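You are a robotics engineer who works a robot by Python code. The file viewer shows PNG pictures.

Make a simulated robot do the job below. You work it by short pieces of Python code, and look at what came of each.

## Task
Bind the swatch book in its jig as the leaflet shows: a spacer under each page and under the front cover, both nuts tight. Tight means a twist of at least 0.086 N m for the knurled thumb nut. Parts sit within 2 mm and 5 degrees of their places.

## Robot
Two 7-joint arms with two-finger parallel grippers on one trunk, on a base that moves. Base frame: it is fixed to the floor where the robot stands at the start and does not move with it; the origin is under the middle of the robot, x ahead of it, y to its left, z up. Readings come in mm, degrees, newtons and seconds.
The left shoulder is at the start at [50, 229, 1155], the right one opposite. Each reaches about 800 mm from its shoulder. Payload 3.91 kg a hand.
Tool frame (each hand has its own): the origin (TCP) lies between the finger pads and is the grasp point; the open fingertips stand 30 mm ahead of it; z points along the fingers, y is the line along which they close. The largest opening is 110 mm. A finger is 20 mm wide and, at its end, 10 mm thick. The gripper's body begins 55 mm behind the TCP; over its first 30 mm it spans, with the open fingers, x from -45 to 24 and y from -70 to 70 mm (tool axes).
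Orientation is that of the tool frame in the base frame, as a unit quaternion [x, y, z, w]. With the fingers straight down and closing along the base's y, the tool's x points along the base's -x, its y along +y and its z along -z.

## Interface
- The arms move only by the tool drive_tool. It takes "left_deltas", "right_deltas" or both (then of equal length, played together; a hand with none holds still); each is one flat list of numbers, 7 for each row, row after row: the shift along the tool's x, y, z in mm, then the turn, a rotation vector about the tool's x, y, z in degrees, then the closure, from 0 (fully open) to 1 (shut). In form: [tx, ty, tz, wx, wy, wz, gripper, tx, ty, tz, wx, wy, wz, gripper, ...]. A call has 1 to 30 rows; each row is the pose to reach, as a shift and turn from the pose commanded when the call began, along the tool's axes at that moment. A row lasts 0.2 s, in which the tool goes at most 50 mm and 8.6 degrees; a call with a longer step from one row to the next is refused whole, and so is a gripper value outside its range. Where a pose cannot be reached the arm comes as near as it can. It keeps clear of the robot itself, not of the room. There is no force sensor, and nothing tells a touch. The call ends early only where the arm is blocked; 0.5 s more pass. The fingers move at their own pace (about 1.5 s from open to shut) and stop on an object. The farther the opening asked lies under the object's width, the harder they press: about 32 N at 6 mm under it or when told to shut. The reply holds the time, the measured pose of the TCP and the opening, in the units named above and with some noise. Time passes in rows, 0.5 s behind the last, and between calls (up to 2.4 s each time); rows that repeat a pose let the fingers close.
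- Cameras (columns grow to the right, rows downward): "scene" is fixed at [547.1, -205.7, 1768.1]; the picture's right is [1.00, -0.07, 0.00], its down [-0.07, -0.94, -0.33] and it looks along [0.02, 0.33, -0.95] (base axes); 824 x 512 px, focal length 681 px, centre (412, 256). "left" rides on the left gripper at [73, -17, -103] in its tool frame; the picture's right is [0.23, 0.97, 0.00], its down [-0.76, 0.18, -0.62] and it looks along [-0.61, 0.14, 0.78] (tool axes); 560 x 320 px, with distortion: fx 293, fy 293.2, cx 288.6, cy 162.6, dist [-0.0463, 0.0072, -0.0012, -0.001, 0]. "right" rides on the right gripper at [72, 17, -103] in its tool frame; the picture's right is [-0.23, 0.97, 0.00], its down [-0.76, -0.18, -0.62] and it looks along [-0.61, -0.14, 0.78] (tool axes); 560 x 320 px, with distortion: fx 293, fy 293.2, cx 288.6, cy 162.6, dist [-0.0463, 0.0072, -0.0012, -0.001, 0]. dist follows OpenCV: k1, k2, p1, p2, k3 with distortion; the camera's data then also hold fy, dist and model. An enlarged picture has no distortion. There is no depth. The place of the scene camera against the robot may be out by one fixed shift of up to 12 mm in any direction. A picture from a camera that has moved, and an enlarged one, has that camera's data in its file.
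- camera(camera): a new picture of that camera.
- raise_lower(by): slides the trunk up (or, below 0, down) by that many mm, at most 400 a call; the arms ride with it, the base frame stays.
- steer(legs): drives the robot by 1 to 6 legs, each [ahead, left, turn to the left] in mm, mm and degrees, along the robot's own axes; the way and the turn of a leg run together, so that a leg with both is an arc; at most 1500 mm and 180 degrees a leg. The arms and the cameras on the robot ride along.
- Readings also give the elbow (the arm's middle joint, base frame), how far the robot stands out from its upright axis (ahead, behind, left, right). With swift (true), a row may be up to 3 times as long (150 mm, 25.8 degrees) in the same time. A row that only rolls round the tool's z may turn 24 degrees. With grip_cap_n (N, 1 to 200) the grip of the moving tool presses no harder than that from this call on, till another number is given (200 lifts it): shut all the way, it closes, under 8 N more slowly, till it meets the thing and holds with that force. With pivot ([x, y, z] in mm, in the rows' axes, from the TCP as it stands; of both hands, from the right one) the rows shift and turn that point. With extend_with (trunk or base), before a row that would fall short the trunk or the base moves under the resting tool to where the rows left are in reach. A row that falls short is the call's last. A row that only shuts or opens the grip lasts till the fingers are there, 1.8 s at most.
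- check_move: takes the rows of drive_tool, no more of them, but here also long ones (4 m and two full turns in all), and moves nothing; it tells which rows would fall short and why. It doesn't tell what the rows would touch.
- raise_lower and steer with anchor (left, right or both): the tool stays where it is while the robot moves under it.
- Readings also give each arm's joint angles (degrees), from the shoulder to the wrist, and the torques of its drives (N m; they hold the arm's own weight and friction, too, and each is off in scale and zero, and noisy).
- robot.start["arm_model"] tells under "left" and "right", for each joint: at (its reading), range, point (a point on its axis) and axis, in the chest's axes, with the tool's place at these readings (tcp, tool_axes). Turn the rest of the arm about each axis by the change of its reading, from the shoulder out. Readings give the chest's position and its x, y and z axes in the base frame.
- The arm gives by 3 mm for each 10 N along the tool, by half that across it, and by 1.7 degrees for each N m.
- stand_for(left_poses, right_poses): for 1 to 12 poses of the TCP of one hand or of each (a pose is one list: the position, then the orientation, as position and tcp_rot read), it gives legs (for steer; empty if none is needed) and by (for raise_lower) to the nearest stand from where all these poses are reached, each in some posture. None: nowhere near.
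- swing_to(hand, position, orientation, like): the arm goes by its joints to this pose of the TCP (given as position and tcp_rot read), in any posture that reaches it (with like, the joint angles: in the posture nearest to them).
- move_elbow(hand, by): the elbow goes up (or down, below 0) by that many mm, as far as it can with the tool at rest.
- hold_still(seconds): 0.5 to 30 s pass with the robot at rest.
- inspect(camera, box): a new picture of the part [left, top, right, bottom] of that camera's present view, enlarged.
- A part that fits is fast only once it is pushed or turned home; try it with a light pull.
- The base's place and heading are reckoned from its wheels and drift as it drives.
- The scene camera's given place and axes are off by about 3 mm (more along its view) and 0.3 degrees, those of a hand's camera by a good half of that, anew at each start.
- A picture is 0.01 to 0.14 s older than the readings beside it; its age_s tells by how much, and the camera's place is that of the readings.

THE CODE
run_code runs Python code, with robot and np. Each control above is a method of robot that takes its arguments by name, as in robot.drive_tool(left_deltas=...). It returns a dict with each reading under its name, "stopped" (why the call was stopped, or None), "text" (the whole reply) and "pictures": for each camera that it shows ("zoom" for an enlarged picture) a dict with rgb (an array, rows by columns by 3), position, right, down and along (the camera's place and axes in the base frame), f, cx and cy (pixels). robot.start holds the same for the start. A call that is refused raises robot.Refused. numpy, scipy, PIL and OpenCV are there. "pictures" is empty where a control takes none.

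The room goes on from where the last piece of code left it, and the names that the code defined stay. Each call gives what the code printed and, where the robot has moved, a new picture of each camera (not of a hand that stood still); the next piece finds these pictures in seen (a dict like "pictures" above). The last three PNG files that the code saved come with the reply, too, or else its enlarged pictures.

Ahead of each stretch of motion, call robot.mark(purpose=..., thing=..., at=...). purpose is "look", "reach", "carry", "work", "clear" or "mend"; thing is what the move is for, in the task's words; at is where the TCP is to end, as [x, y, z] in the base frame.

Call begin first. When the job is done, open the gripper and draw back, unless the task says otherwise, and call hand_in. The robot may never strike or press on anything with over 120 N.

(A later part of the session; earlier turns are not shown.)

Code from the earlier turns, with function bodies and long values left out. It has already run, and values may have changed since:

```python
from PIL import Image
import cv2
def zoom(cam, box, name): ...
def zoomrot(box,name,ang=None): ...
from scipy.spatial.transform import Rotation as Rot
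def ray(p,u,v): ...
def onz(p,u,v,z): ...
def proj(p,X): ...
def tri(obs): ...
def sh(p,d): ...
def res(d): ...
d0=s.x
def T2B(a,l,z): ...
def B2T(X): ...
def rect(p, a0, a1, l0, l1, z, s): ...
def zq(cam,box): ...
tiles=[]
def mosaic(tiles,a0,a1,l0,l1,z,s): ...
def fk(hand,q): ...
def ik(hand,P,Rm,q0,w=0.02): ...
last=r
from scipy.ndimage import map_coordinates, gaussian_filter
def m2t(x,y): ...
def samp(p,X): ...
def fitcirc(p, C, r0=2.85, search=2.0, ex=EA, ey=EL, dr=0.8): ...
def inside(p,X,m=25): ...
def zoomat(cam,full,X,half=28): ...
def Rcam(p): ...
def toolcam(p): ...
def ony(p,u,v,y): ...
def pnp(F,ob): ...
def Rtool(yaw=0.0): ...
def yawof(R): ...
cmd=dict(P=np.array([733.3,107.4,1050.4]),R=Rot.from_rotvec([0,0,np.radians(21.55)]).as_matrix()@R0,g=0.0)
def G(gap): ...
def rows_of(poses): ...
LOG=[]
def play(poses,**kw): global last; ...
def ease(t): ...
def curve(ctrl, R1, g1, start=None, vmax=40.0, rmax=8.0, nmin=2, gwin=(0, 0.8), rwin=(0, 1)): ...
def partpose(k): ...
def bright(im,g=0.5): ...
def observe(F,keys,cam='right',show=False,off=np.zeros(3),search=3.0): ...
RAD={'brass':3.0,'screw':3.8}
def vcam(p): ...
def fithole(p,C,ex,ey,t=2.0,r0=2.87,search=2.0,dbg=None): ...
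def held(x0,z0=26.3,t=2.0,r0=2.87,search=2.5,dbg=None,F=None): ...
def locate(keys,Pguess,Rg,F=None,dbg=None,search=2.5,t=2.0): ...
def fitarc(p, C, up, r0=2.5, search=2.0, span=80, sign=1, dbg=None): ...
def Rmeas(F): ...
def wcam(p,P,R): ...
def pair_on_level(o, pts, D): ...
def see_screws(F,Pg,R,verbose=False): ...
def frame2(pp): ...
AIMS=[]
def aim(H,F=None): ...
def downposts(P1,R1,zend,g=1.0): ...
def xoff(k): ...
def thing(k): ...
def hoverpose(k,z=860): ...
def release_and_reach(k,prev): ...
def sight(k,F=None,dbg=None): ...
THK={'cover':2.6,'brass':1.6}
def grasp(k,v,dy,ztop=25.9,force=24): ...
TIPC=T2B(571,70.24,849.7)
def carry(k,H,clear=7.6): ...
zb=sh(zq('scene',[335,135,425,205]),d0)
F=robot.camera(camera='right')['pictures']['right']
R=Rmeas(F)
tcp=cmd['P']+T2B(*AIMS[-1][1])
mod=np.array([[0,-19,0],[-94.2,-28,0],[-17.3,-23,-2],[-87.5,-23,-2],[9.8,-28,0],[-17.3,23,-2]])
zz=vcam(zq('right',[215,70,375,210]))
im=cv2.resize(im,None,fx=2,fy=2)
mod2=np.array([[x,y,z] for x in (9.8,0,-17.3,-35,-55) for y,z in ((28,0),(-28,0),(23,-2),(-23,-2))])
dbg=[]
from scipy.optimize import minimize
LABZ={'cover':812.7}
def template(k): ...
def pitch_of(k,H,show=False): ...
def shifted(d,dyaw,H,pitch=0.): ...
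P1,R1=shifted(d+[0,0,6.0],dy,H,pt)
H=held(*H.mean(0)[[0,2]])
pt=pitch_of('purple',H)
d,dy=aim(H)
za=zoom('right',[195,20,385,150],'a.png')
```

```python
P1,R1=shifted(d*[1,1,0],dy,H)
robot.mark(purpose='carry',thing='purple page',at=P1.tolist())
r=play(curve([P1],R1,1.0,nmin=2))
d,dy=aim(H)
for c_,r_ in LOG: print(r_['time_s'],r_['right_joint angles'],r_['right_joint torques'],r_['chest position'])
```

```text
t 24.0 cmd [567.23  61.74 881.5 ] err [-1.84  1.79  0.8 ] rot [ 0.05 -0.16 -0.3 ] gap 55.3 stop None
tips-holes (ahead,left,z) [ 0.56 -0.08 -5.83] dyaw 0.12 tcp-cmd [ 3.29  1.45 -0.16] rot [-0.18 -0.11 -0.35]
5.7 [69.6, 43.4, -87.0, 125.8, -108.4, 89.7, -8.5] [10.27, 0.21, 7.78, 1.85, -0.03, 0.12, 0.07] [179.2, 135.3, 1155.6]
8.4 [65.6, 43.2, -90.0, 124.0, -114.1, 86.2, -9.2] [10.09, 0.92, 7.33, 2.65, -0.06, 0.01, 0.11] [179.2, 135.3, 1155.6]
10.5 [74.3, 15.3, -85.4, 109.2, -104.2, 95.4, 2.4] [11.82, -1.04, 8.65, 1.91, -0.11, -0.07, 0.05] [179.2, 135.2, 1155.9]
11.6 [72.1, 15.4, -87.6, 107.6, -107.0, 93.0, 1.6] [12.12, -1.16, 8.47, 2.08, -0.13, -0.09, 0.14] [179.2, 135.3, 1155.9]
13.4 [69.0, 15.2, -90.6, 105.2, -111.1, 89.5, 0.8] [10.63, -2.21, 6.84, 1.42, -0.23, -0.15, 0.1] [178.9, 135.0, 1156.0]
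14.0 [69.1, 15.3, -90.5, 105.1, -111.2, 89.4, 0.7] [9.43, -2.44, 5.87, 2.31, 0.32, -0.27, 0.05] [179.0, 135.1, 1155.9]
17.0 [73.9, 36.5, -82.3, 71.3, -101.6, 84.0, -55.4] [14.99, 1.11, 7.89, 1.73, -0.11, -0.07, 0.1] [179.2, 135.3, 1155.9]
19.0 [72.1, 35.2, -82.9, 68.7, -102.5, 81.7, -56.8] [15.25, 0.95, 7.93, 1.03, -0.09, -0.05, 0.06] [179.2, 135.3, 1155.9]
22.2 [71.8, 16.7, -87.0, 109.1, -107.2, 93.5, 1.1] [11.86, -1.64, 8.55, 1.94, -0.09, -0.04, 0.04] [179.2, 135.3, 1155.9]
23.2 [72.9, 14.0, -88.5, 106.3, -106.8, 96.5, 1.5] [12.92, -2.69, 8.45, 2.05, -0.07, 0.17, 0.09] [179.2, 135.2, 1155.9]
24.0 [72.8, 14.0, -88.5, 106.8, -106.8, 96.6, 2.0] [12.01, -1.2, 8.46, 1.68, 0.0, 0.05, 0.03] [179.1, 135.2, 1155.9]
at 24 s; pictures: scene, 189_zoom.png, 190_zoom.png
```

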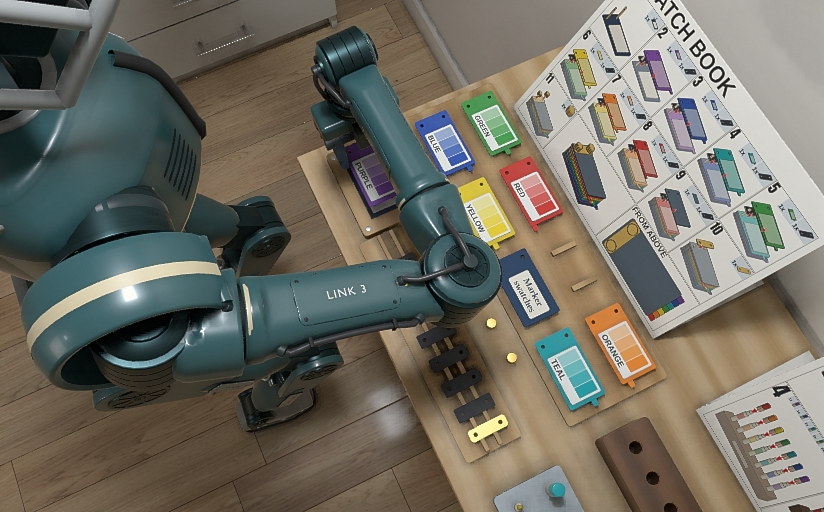

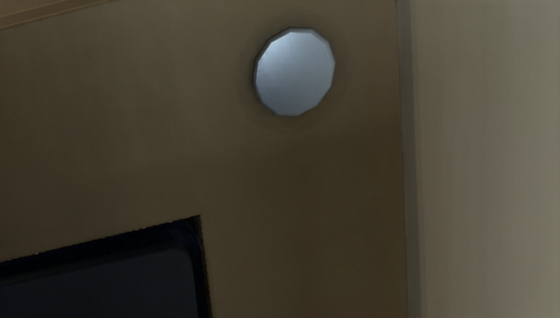

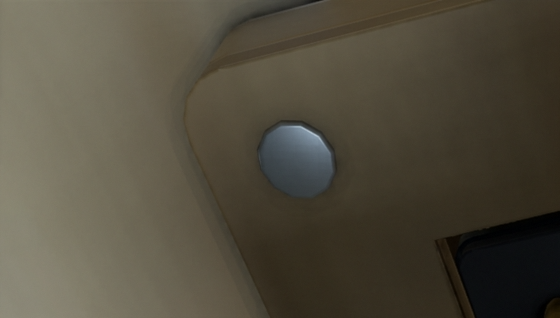

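```python
def lower(k,d,dy,H,zend,gain=1.0):
    P1,R1=shifted(d*[gain,gain,0],dy*gain,H)
    robot.mark(purpose='carry',thing=thing(k),at=[P1[0],P1[1],zend])
    r=play(downposts(P1,R1,zend))
    za=zq('right',[195,20,385,150]);Image.fromarray(bright(za['rgb'],0.7)).resize((1120,636)).save('a.png')
    return r
r=lower('purple',d,dy,H,845.2,gain=0.4)
aim(H);pitch_of('purple',H);
```

```text
t 25.6 cmd [567.46  61.71 845.2 ] err [1.21 0.31 1.8 ] rot [ 0.04 -0.14  0.16] gap 55.3 stop None
tips-holes (ahead,left,z) [-0.09  0.44 28.38] dyaw -0.46 tcp-cmd [3.77 0.91 1.91] rot [-0.05 -0.21  0.24]
pitch (tail down) 4.38 dy 0.03 drz -0.1 match 0.98
at 26 s; pictures: scene, right, a.png
```

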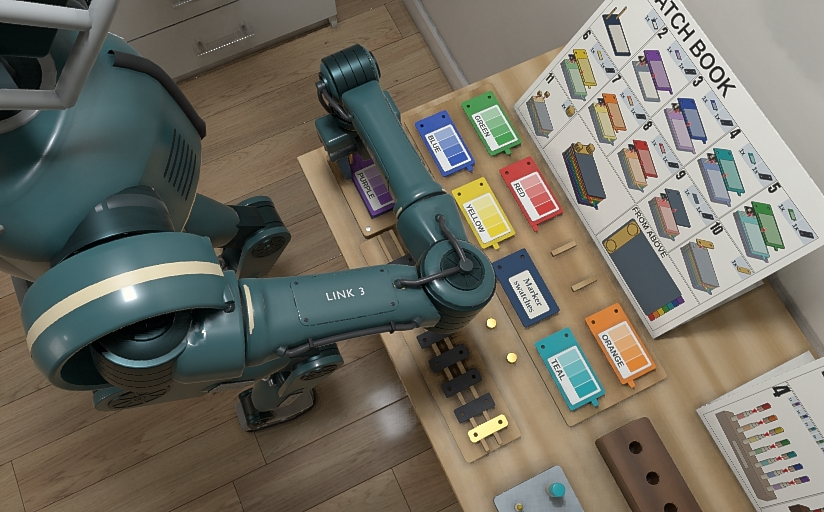

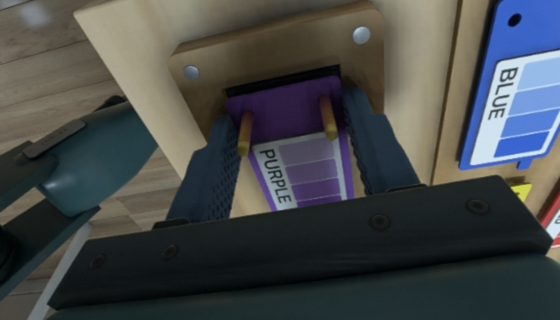

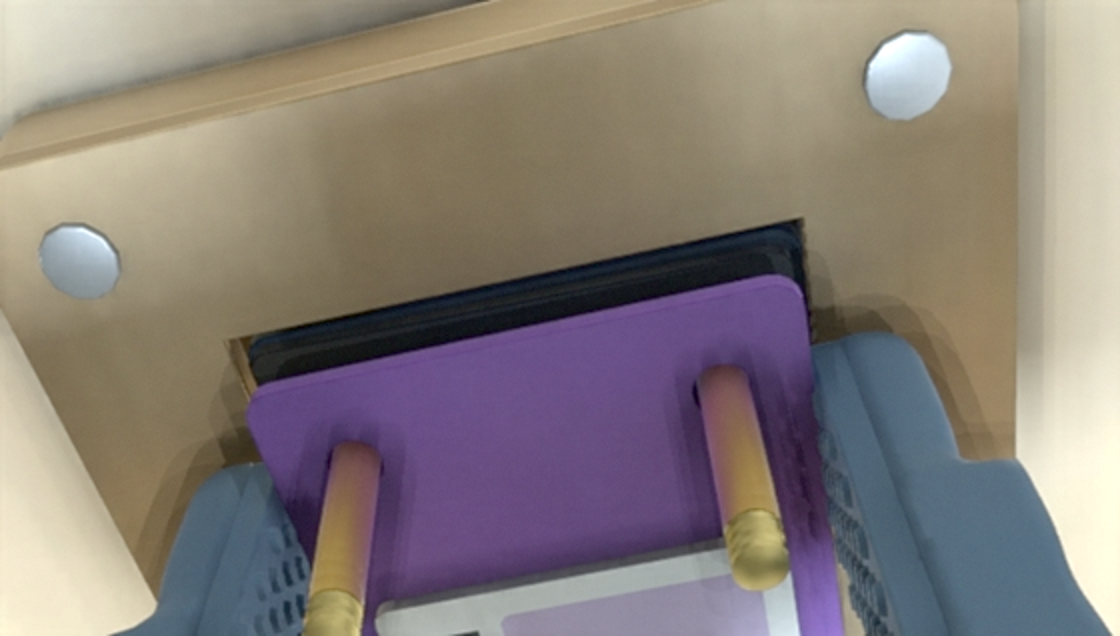

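```python
r=release_and_reach('s1','purple')
dbg=[];v,dy=sight('s1',dbg=dbg);Image.fromarray(np.hstack(dbg)).save('a.png')
zoom('scene',[320,125,430,215],'b.png');
```

```text
t 26.1 cmd [567.46  61.71 845.2 ] err [-1.51  0.52  1.  ] rot [0.07 0.03 0.31] gap 69.6 stop None
t 28.4 cmd [ 542.39 -109.44  860.2 ] err [-0.15  1.77 -0.4 ] rot [-0.35 -0.1   0.3 ] gap 69.6 stop None
hole? [ 1.61 -1.38  0.  ] 3.004926939423656 0.03353715635302068
s1 holes from TCP [  0.91  -1.01 -47.34] yaw 0.56 hand yaw 0.97 vs map [ 1.99 -0.57  1.67]
b.png (512, 824, 3) {'position': array([ 547.1, -205.7, 1768.1]), 'right': array([ 1.  , -0.07,  0.  ]), 'down': array([-0.07, -0.94, -0.33]), 'along': array([ 0.02,  0.33, -0.95]), 'f': 3876.7, 'cx': 622.5, 'cy': 745.2, 'age_s': 0.049}
at 28 s; pictures: scene, right, a.png, b.png
```

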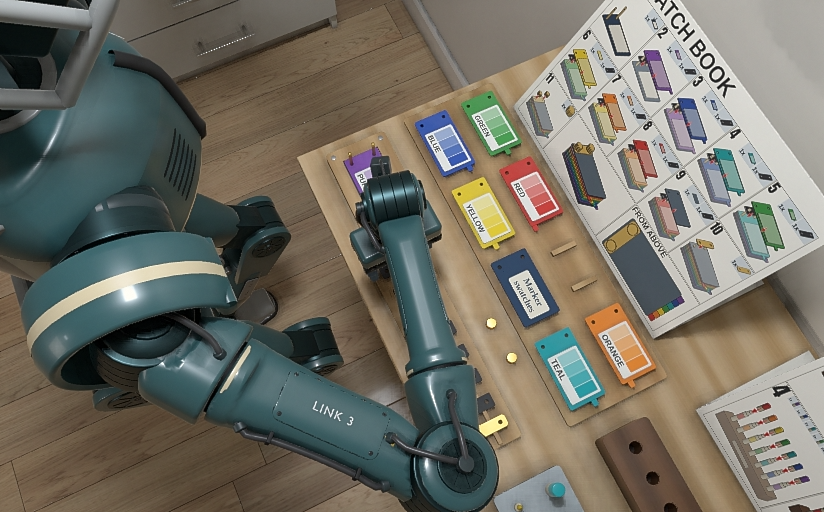

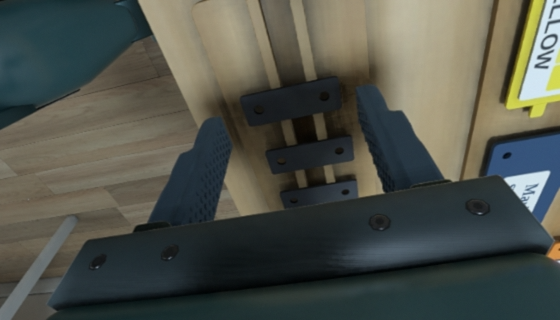

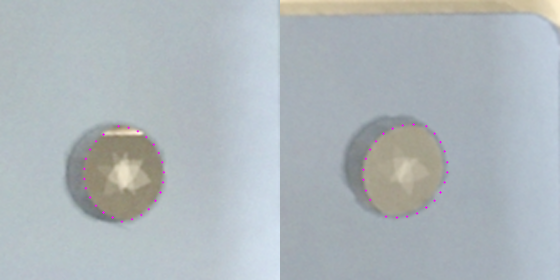

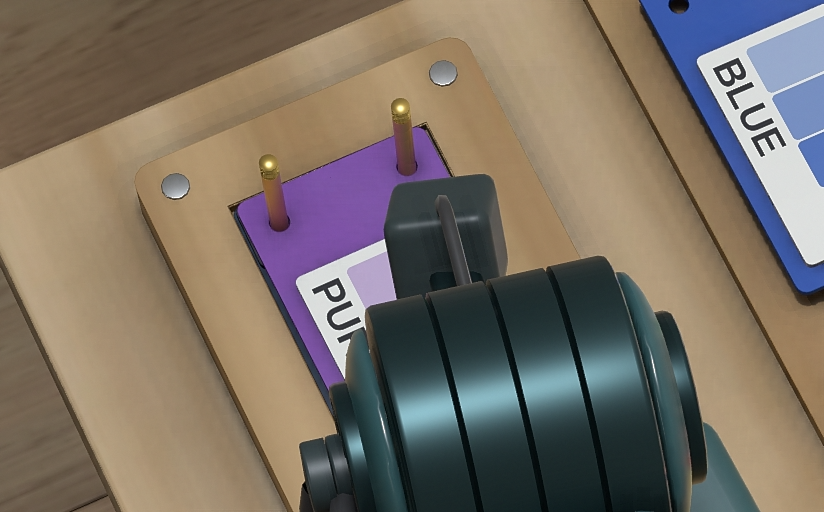

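```python
JOFF=T2B(3.0,1.2,-0.5)
def carry(k,H,clear=7.8,pitch=0.):
    d=H[0]-H[1];rz=np.degrees(np.arctan2(-d[0],d[1]))
    R=Rtool(-0.1+rz)@Rot.from_rotvec([0,np.radians(-pitch),0]).as_matrix()
    tgt=TIPC+[0,0,clear+THK.get(k,2.0)-2]-R@H.mean(0)-JOFF
    P0=cmd['P'].copy();robot.mark(purpose='carry',thing=thing(k),at=tgt.tolist())
    a=np.array([P0[0],P0[1],915.]);b=np.array([tgt[0],tgt[1],925.])
    ps=curve([a,a,b,b,tgt],R,1.0,vmax=44,rwin=(0.2,0.9))
    for P,_,_ in ps:
        t=B2T(P-tgt)
        assert not(np.hypot(t[0],t[1])>4 and abs(t[0])<70 and abs(t[1])<40 and P[2]<890),B2T(P)
    return play(ps)
def reheld(k,H):
    return held(*H.mean(0)[[0,2]],THK.get(k,2.0),RAD.get(k,2.87),search=1.5)
def line_up(k,H,tol=0.65):
    d,dy=aim(H)
    for i in range(3):
        if np.hypot(d[0],d[1])<tol and abs(dy)<0.9: break
        P1,R1=shifted(d*[0.9,0.9,1]+[0,0,4.0+THK.get(k,2.0)],dy*0.6,H)
        robot.mark(purpose='carry',thing=thing(k),at=P1.tolist())
        play(curve([P1],R1,1.0,nmin=2));d,dy=aim(H)
    return d,dy
H=grasp('s1',v,dy,ztop=25.7)
r=carry('s1',H);H=reheld('s1',H)
d,dy=line_up('s1',H)
za=zq('right',[195,20,385,150]);Image.fromarray(bright(za['rgb'],0.7)).resize((1120,636)).save('a.png')
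```

```text
t 30.2 cmd [ 543.3  -110.45  838.56] err [ 0.6   1.8  -2.36] rot [ 0.03 -0.25  0.13] gap 55.3 stop None
held centre [ 0.73 -0.15 25.69] rot about tool z -0.03 r [np.float64(2.88), np.float64(2.87)] e [0.025, 0.024]
t 32.5 cmd [568.15  68.31 883.69] err [-1.09  0.26  1.01] rot [-0.09 -0.06 -0.03] gap 55.3 stop None
held centre [ 0.83 -0.16 25.49] rot about tool z -0.08 r [np.float64(2.88), np.float64(2.87)] e [0.012, 0.012]
tips-holes (ahead,left,z) [-0.86  0.49 -9.06] dyaw -0.03 tcp-cmd [3.82 0.7  0.57] rot [-0.21 -0.13  0.13]
t 33.1 cmd [567.37  68.75 880.63] err [-0.71  0.73 -0.73] rot [-0.19 -0.13 -0.01] gap 55.3 stop None
tips-holes (ahead,left,z) [ 0.09  0.07 -4.79] dyaw -0.03 tcp-cmd [ 3.63  0.7  -0.64] rot [-0.27 -0.17  0.15]
at 33 s; pictures: scene, right, a.png
```

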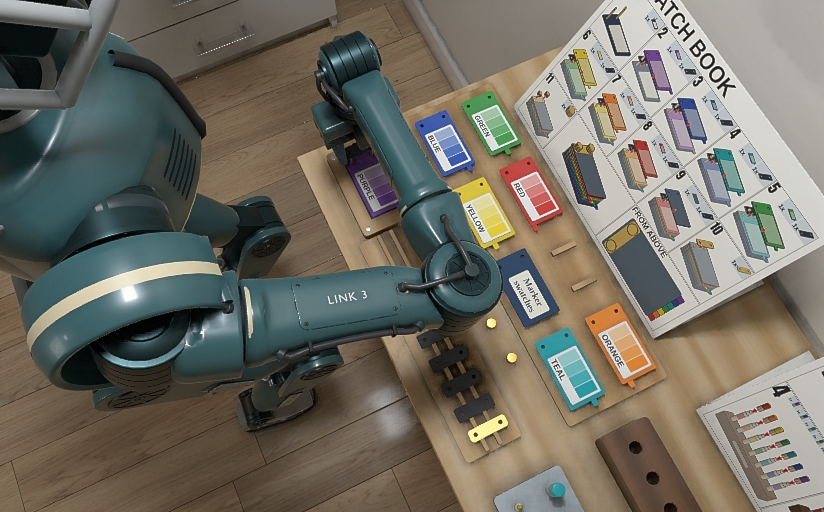

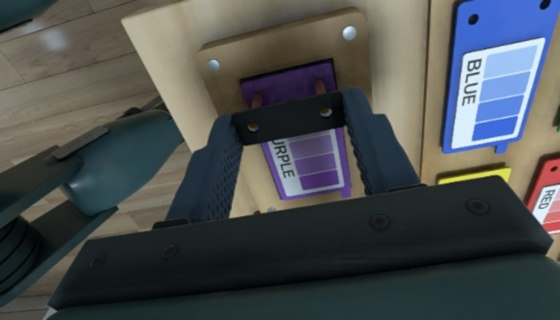

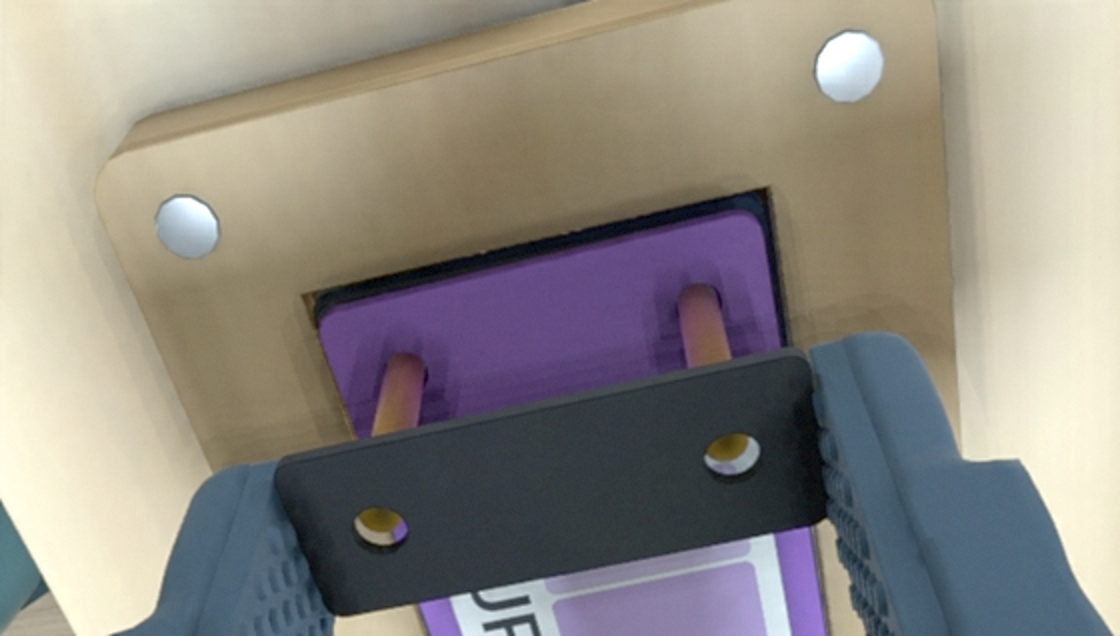

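```python
def check_on(k,H):
    # on the posts and still in the grip: the tips stand well above the holes, in line with them
    d,dy=aim(H)
    assert np.hypot(d[0],d[1])<1.6 and abs(last['right_position'][2]-cmd['P'][2])<3.5,(d,)
    return d
def top_height(F=None):
    pass
r=lower('s1',d,dy,H,845.6,gain=0.5);check_on('s1',H)
```

```text
t 34.8 cmd [567.42  68.78 845.6 ] err [-1.29  1.23  2.  ] rot [-0.09 -0.48  0.  ] gap 55.3 stop None
tips-holes (ahead,left,z) [-0.01 -0.74 26.9 ] dyaw 0.05 tcp-cmd [3.5  1.41 2.7 ] rot [-0.12 -0.56  0.07]
at 35 s; pictures: scene, right, a.png
```

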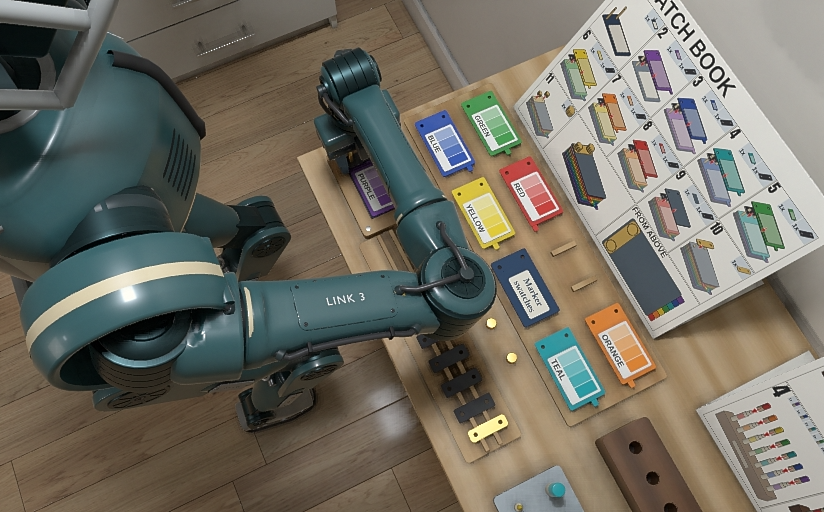

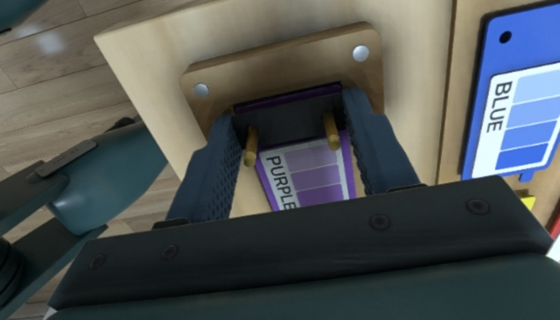

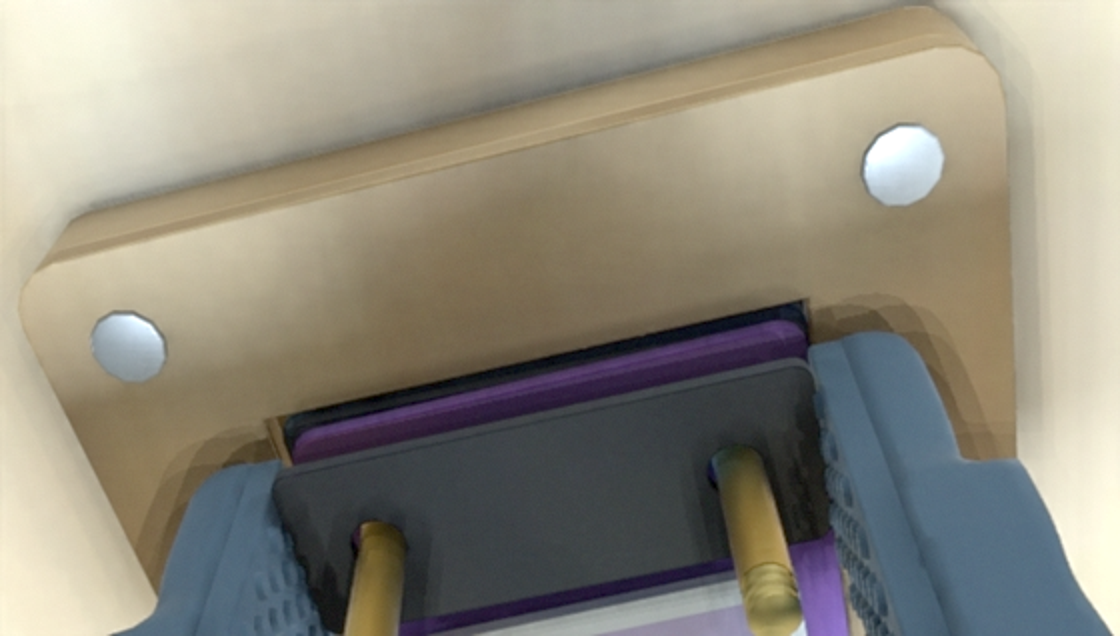

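```python
r=release_and_reach('blue','s1')
dbg=[];v,dy=sight('blue',dbg=dbg)
def stackview(name='b.png'):
    z=sh(zq('scene',[318,128,452,238]),d0)
    z2_=sh(zq('scene',[325,130,410,183]),d0)
    Image.fromarray(np.hstack([bright(z2_['rgb'],0.7),bright(z['rgb'],0.7)[:,100:700]])).save(name);return z2_
zs2=stackview()
Image.fromarray(bright(rect(zs2,535,615,50,105,816,12),0.7)).save('a.png')
```

```text
t 35.5 cmd [567.42  68.78 845.6 ] err [0.29 0.06 0.2 ] rot [ 0.16 -0.03  0.16] gap 69.3 stop None
Traceback (most recent call last):
  File "code35", line 1, in <module>
    r=release_and_reach('blue','s1')
  File "code25", line 16, in release_and_reach
    assert not(abs(t[0])>6 and abs(t[1])<40 and P[2]<889),B2T(P)
           ^^^^^^^^^^^^^^^^^^^^^^^^^^^^^^^^^^^^^^^^^^^^^^
AssertionError: [691.08  74.96 871.68]
at 36 s; pictures: scene, right
```

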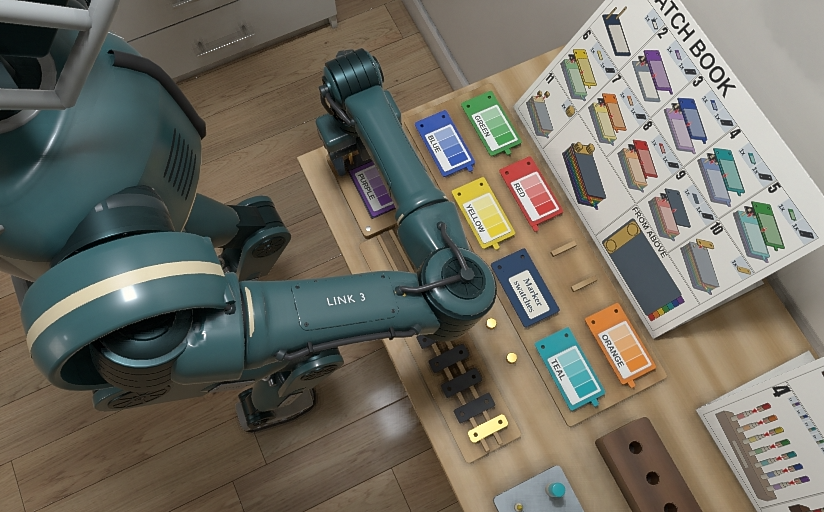

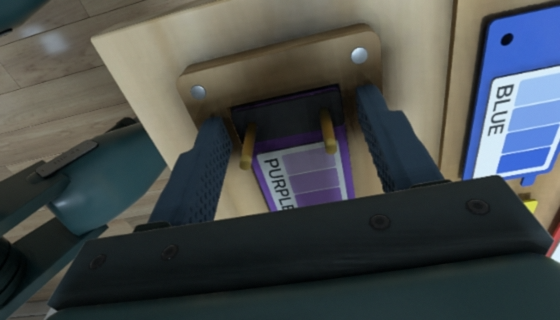

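```python
def reach_part(k):
    P0=cmd['P'].copy();tgt,R=hoverpose(k)
    robot.mark(purpose='reach',thing=thing(k),at=tgt.tolist())
    top=np.array([P0[0],P0[1],935.]);top2=np.array([tgt[0],tgt[1],915.])
    ps=curve([top,top,top2,tgt],R,G(71 if k=='cover' else 69),vmax=46,rwin=(0.3,1))
    for P,_,_ in ps:
        t=B2T(P-P0)
        assert not(6<abs(t[0])<85 and abs(t[1])<40 and P[2]<889),B2T(P)
    return play(ps)
def release_and_reach(k,prev):
    robot.mark(purpose='clear',thing=thing(prev),at=cmd['P'].tolist())
    play([(cmd['P'].copy(),cmd['R'].copy(),G(71 if prev=='cover' else 69))])
    return reach_part(k)
r=reach_part('blue')
dbg=[];v,dy=sight('blue',dbg=dbg)
def stackview(name='b.png'):
    z=sh(zq('scene',[318,128,452,238]),d0)
    z2_=sh(zq('scene',[325,130,410,183]),d0)
    Image.fromarray(np.hstack([bright(z2_['rgb'],0.7),bright(z['rgb'],0.7)[:,100:700]])).save(name);return z2_
zs2=stackview()
Image.fromarray(bright(rect(zs2,535,615,50,105,816,12),0.7)).save('a.png')
```

```text
t 37.3 cmd [693.22  75.07 860.2 ] err [-0.67  1.57  0.9 ] rot [ 0.06 -0.09 -0.04] gap 69.2 stop None
blue holes from TCP [  2.02   9.54 -48.51] yaw -0.07 hand yaw -0.1 vs map [ 0.64  0.44 -0.66]
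at 37 s; pictures: scene, right, b.png, a.png
```

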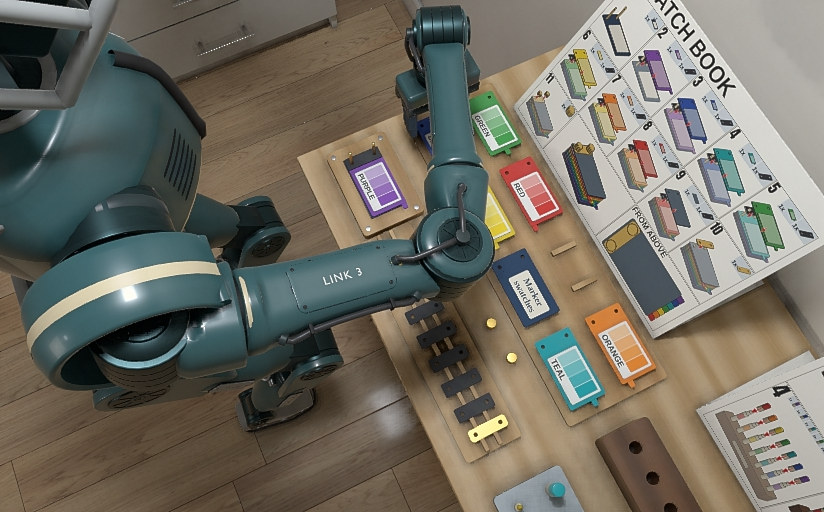

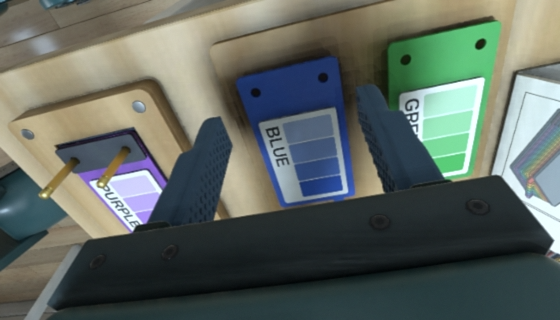

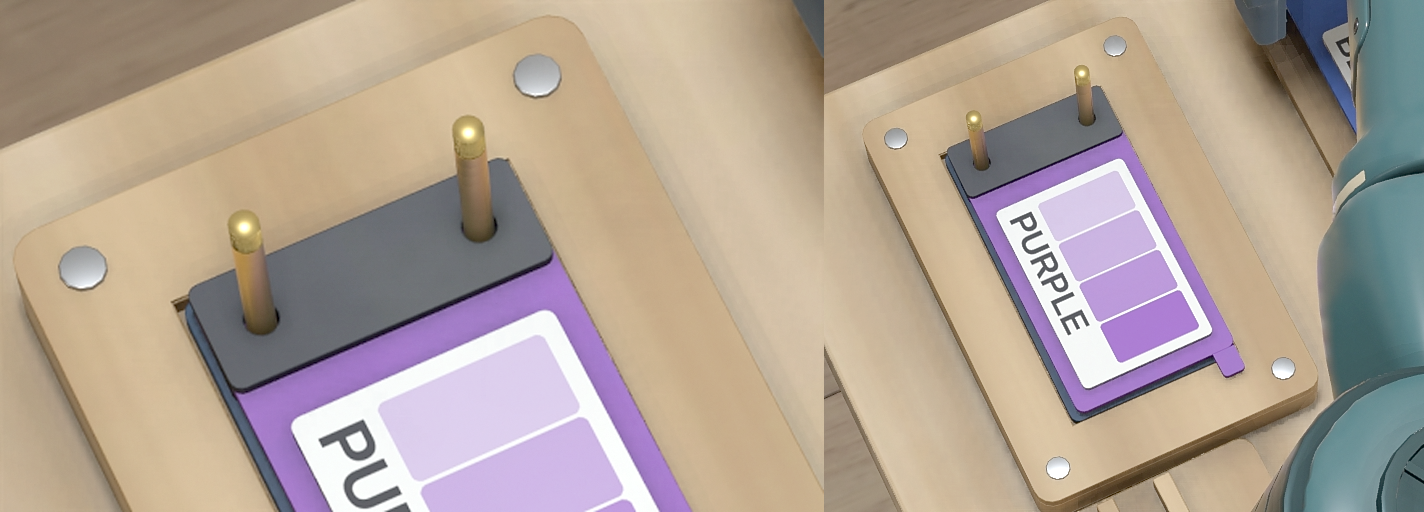

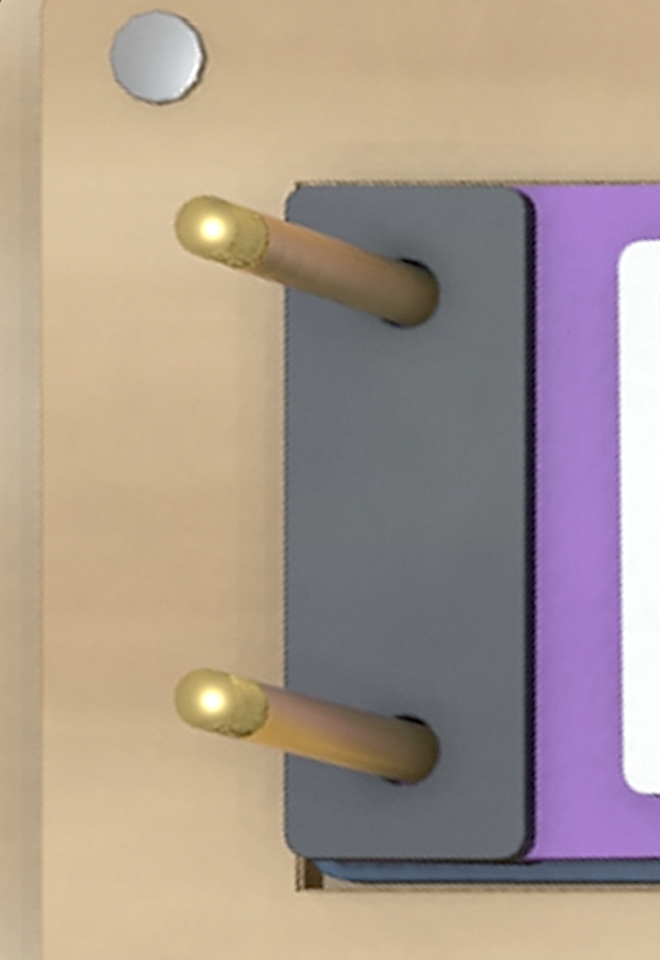

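```python
def level(k,H,d,dy,pt):
    now=np.degrees(np.arcsin(-cmd['R'][2,0]))
    return pt-now
def line_up(k,H,pt=None,tol=0.65):
    d,dy=aim(H)
    for i in range(3):
        dp=0. if pt is None else pt-np.degrees(np.arcsin(-cmd['R'][2,0]))
        if abs(dp)<2.2: dp=0.
        if np.hypot(d[0],d[1])<tol and abs(dy)<0.9 and dp==0: break
        P1,R1=shifted(d*[0.9,0.9,1]+[0,0,4.4+THK.get(k,2.0)],dy*0.6,H,dp)
        robot.mark(purpose='carry',thing=thing(k),at=P1.tolist())
        play(curve([P1],R1,1.0,nmin=2));d,dy=aim(H)
    return d,dy
H=grasp('blue',v,dy,force=32);pitch_of('blue',H)
r=carry('blue',H,pitch=3.0);H=reheld('blue',H);pt=pitch_of('blue',H)
d,dy=line_up('blue',H,pt)
za=zq('right',[195,20,385,150]);Image.fromarray(bright(za['rgb'],0.7)).resize((1120,636)).save('a.png')
```

```text
t 39.4 cmd [695.25  75.6  837.59] err [-0.79 -0.37 -1.59] rot [ 0.06 -0.09 -0.07] gap 55.2 stop None
held centre [ 8.88 -0.13 24.39] rot about tool z 0.41 r [np.float64(2.83), np.float64(2.8)] e [0.012, 0.012]
pitch (tail down) 0.9 dy -0.31 drz -0.56 match 0.34
t 41.4 cmd [568.17  61.45 882.82] err [-1.3   0.09  1.68] rot [ 0.11 -0.01  0.1 ] gap 55.2 stop None
held centre [ 8.89 -0.13 24.36] rot about tool z 0.43 r [np.float64(2.87), np.float64(2.87)] e [0.014, 0.012]
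pitch (tail down) 1.0 dy -0.35 drz -0.63 match 0.33
tips-holes (ahead,left,z) [ 0.63 -0.01 -8.63] dyaw 0.04 tcp-cmd [2.37 1.17 0.3 ] rot [0.04 0.   0.08]
at 41 s; pictures: scene, right, a.png
```

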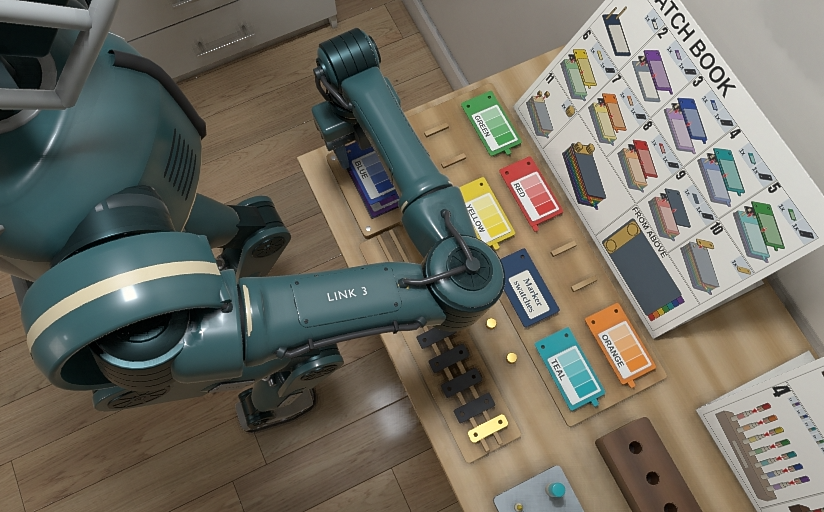

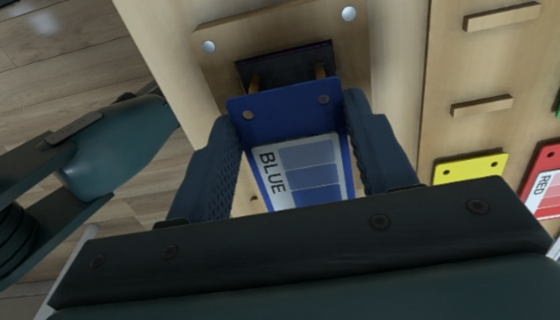

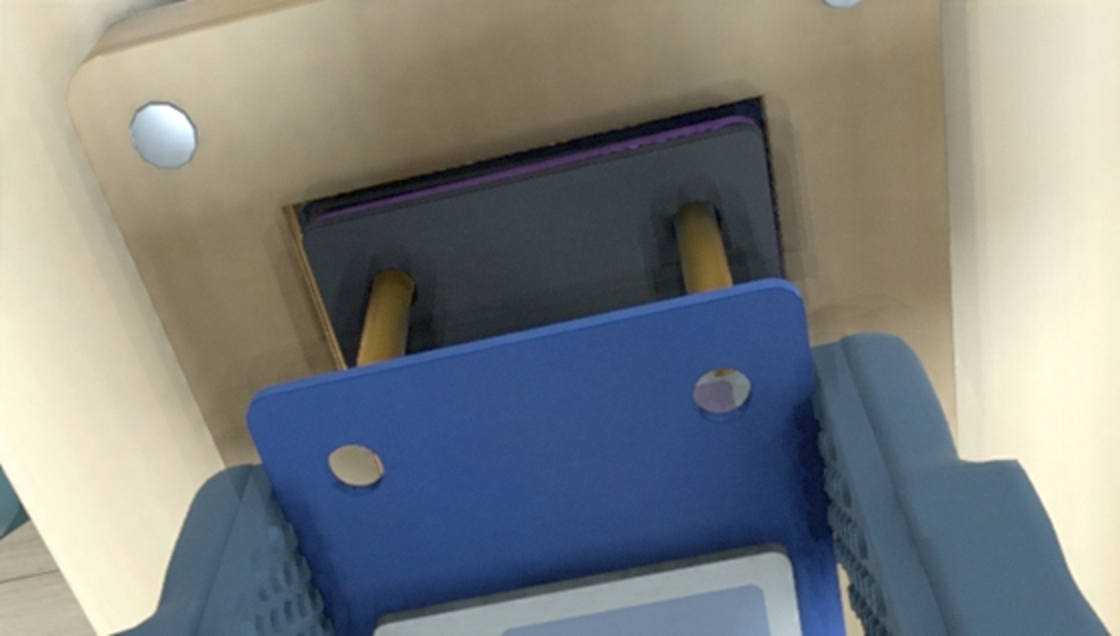

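```python
r=lower('blue',d,dy,H,847.0,gain=0.3);check_on('blue',H)
```

```text
t 43.0 cmd [568.36  61.45 847.  ] err [-0.18  0.97  4.5 ] rot [ 0.43 -0.07  0.09] gap 55.2 stop None
tips-holes (ahead,left,z) [-0.73  0.03 23.87] dyaw 0.07 tcp-cmd [3.49 1.06 3.59] rot [ 0.21 -0.1   0.03]
Traceback (most recent call last):
  File "code38", line 1, in <module>
    r=lower('blue',d,dy,H,847.0,gain=0.3);check_on('blue',H)
                                          ~~~~~~~~^^^^^^^^^^
  File "code34", line 4, in check_on
    assert np.hypot(d[0],d[1])<1.6 and abs(last['right_position'][2]-cmd['P'][2])<3.5,(d,)
           ^^^^^^^^^^^^^^^^^^^^^^^^^^^^^^^^^^^^^^^^^^^^^^^^^^^^^^^^^^^^^^^^^^^^^^^^^^
AssertionError: (array([-0.69, -0.24, 23.87]),)
at 43 s; pictures: scene, right, a.png
```

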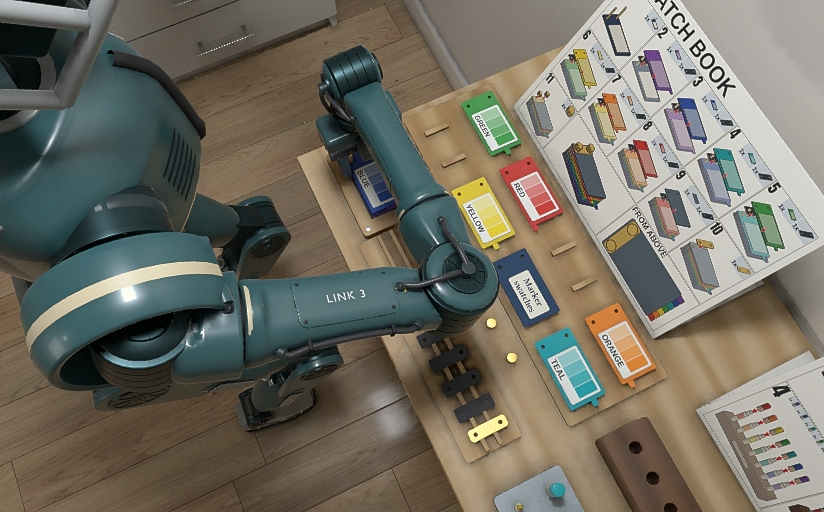

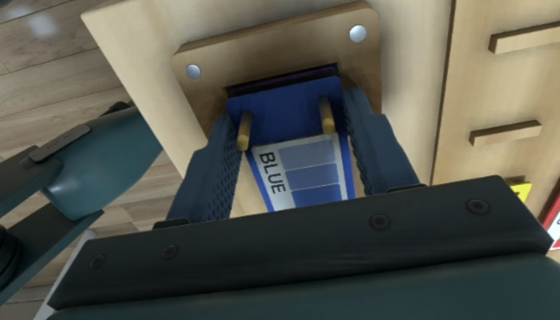

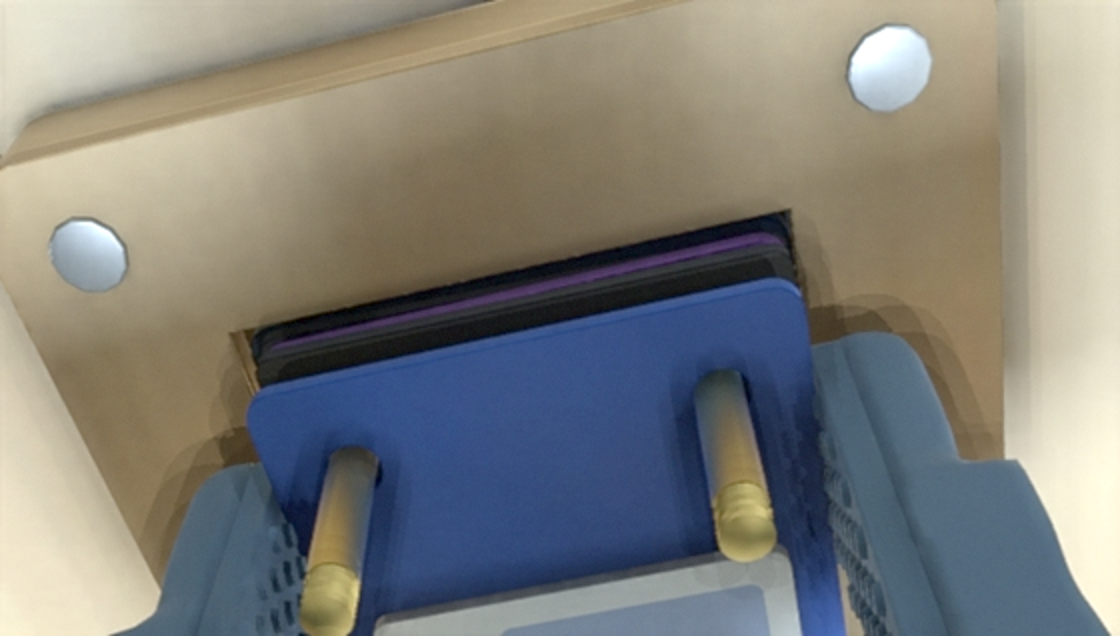

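```python
r=release_and_reach('s2','blue')
dbg=[];v,dy=sight('s2',dbg=dbg)
zs2=stackview()
```

```text
t 43.6 cmd [568.36  61.45 847.  ] err [-1.48  0.41  0.2 ] rot [0.14 0.14 0.09] gap 69.1 stop None
t 46.1 cmd [ 546.55 -149.34  860.2 ] err [-1.66  1.37  0.2 ] rot [-0.07  0.09 -0.01] gap 69.2 stop None
s2 holes from TCP [  2.42   0.68 -47.71] yaw 0.64 hand yaw 0.8 vs map [-0.3   0.08  0.28]
at 46 s; pictures: scene, right, b.png
```

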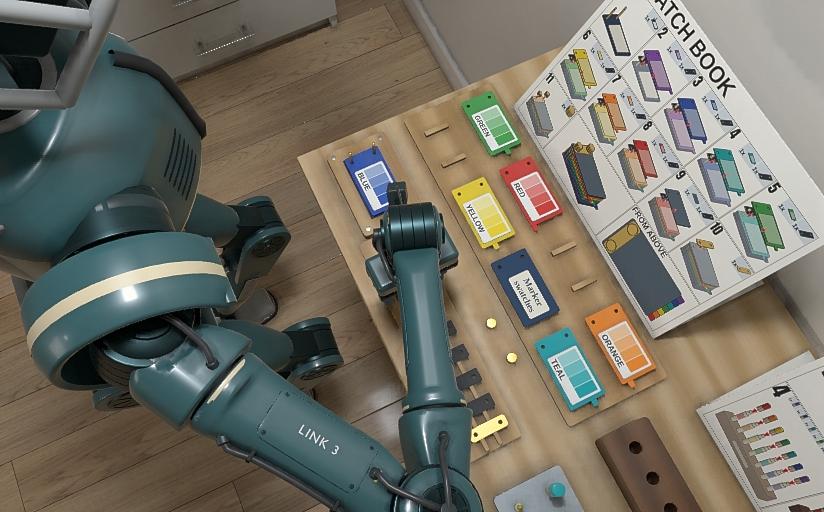

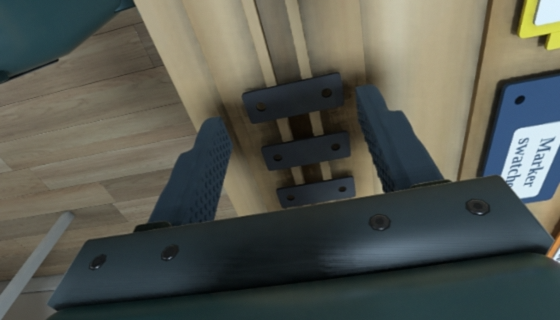

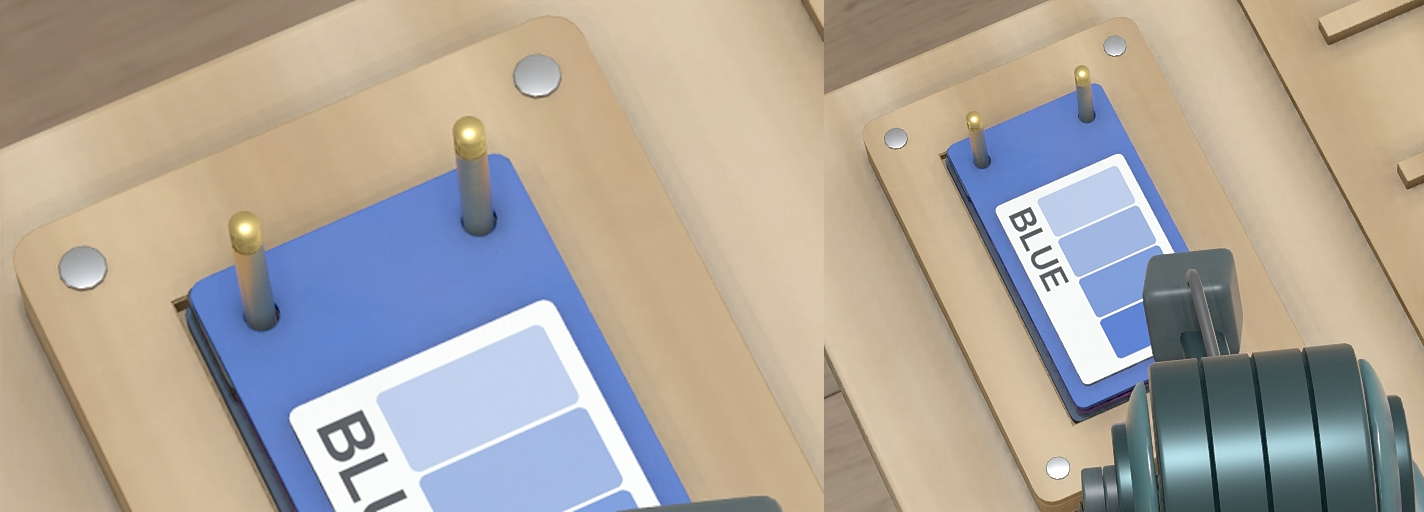

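```python
JOFF=T2B(3.2,1.1,-0.2)
def template(k):
    c,yw=partpose(k);z=LABZ.get(k,814.0)
    xs=np.arange(-62,-21,0.4);ys=np.arange(-20,20.1,0.4) if k!='cover' else np.arange(-15,15.1,0.4)
    g=np.stack(np.meshgrid(xs,ys,indexing='ij'),-1)
    R=Rtool(yw);X=T2B(c[0],c[1],z)+g[...,:1]*R[:,0]+g[...,1:]*R[:,1]
    num=0;den=0
    for p in tiles:
        uv=proj(p,X.reshape(-1,3));w=((uv>4).all(1)&(uv[:,0]<820)&(uv[:,1]<508)).reshape(X.shape[:2])
        if w.any(): num=num+samp(p,X).mean(-1)*w;den=den+w
    return g,num/den,(0 if k=='cover' else -2.0)
def place(k,v,dy,top):
    page=xoff(k)>0
    H=grasp(k,v,dy,ztop=26.6-(THK.get(k,2.0)-2),force=32 if page else 24)
    carry(k,H,clear=7.4);H=reheld(k,H)
    pt=pitch_of(k,H) if page else None
    d,dy=line_up(k,H,pt)
    assert np.hypot(d[0],d[1])<0.9
    lower(k,d,dy,H,top+32.2,gain=0.4);check_on(k,H)
    return H
H=place('s2',v,dy,820.2)
```

```text
t 47.9 cmd [ 548.96 -148.67  839.09] err [-0.23 -0.19  0.81] rot [-0.16  0.03  0.15] gap 55.7 stop None
held centre [ 0.82 -0.15 26.25] rot about tool z 0.04 r [np.float64(2.87), np.float64(2.83)] e [0.025, 0.012]
t 50.3 cmd [567.95  68.32 883.55] err [-0.76  1.38  0.35] rot [-0.25 -0.03  0.48] gap 55.7 stop None
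held centre [ 0.77 -0.17 26.3 ] rot about tool z 0.14 r [np.float64(2.87), np.float64(2.86)] e [0.012, 0.011]
tips-holes (ahead,left,z) [-0.19 -1.06 -7.86] dyaw -0.13 tcp-cmd [3.42 2.31 0.31] rot [-0.25 -0.04  0.42]
t 51.1 cmd [567.77  67.37 882.1 ] err [-1.62  0.8   0.6 ] rot [-0.19 -0.13 -0.18] gap 55.7 stop None
tips-holes (ahead,left,z) [-0.57  0.79 -6.44] dyaw 0.39 tcp-cmd [3.92 1.42 0.35] rot [-0.26 -0.1  -0.06]
t 51.7 cmd [567.26  68.08 882.06] err [-1.09  0.95 -0.26] rot [-0.16  0.03  0.16] gap 55.7 stop None
tips-holes (ahead,left,z) [ 0.41  0.46 -6.37] dyaw -0.14 tcp-cmd [3.45 1.07 0.32] rot [-0.31 -0.12  0.21]
t 53.4 cmd [567.42  68.26 852.4 ] err [-0.16  1.62 -0.3 ] rot [-0.13 -0.22  0.21] gap 55.7 stop None
tips-holes (ahead,left,z) [ 0.1   0.35 23.53] dyaw -0.05 tcp-cmd [3.61 0.91 0.07] rot [-0.14 -0.09  0.2 ]
at 53 s; pictures: scene, right, a.png
```

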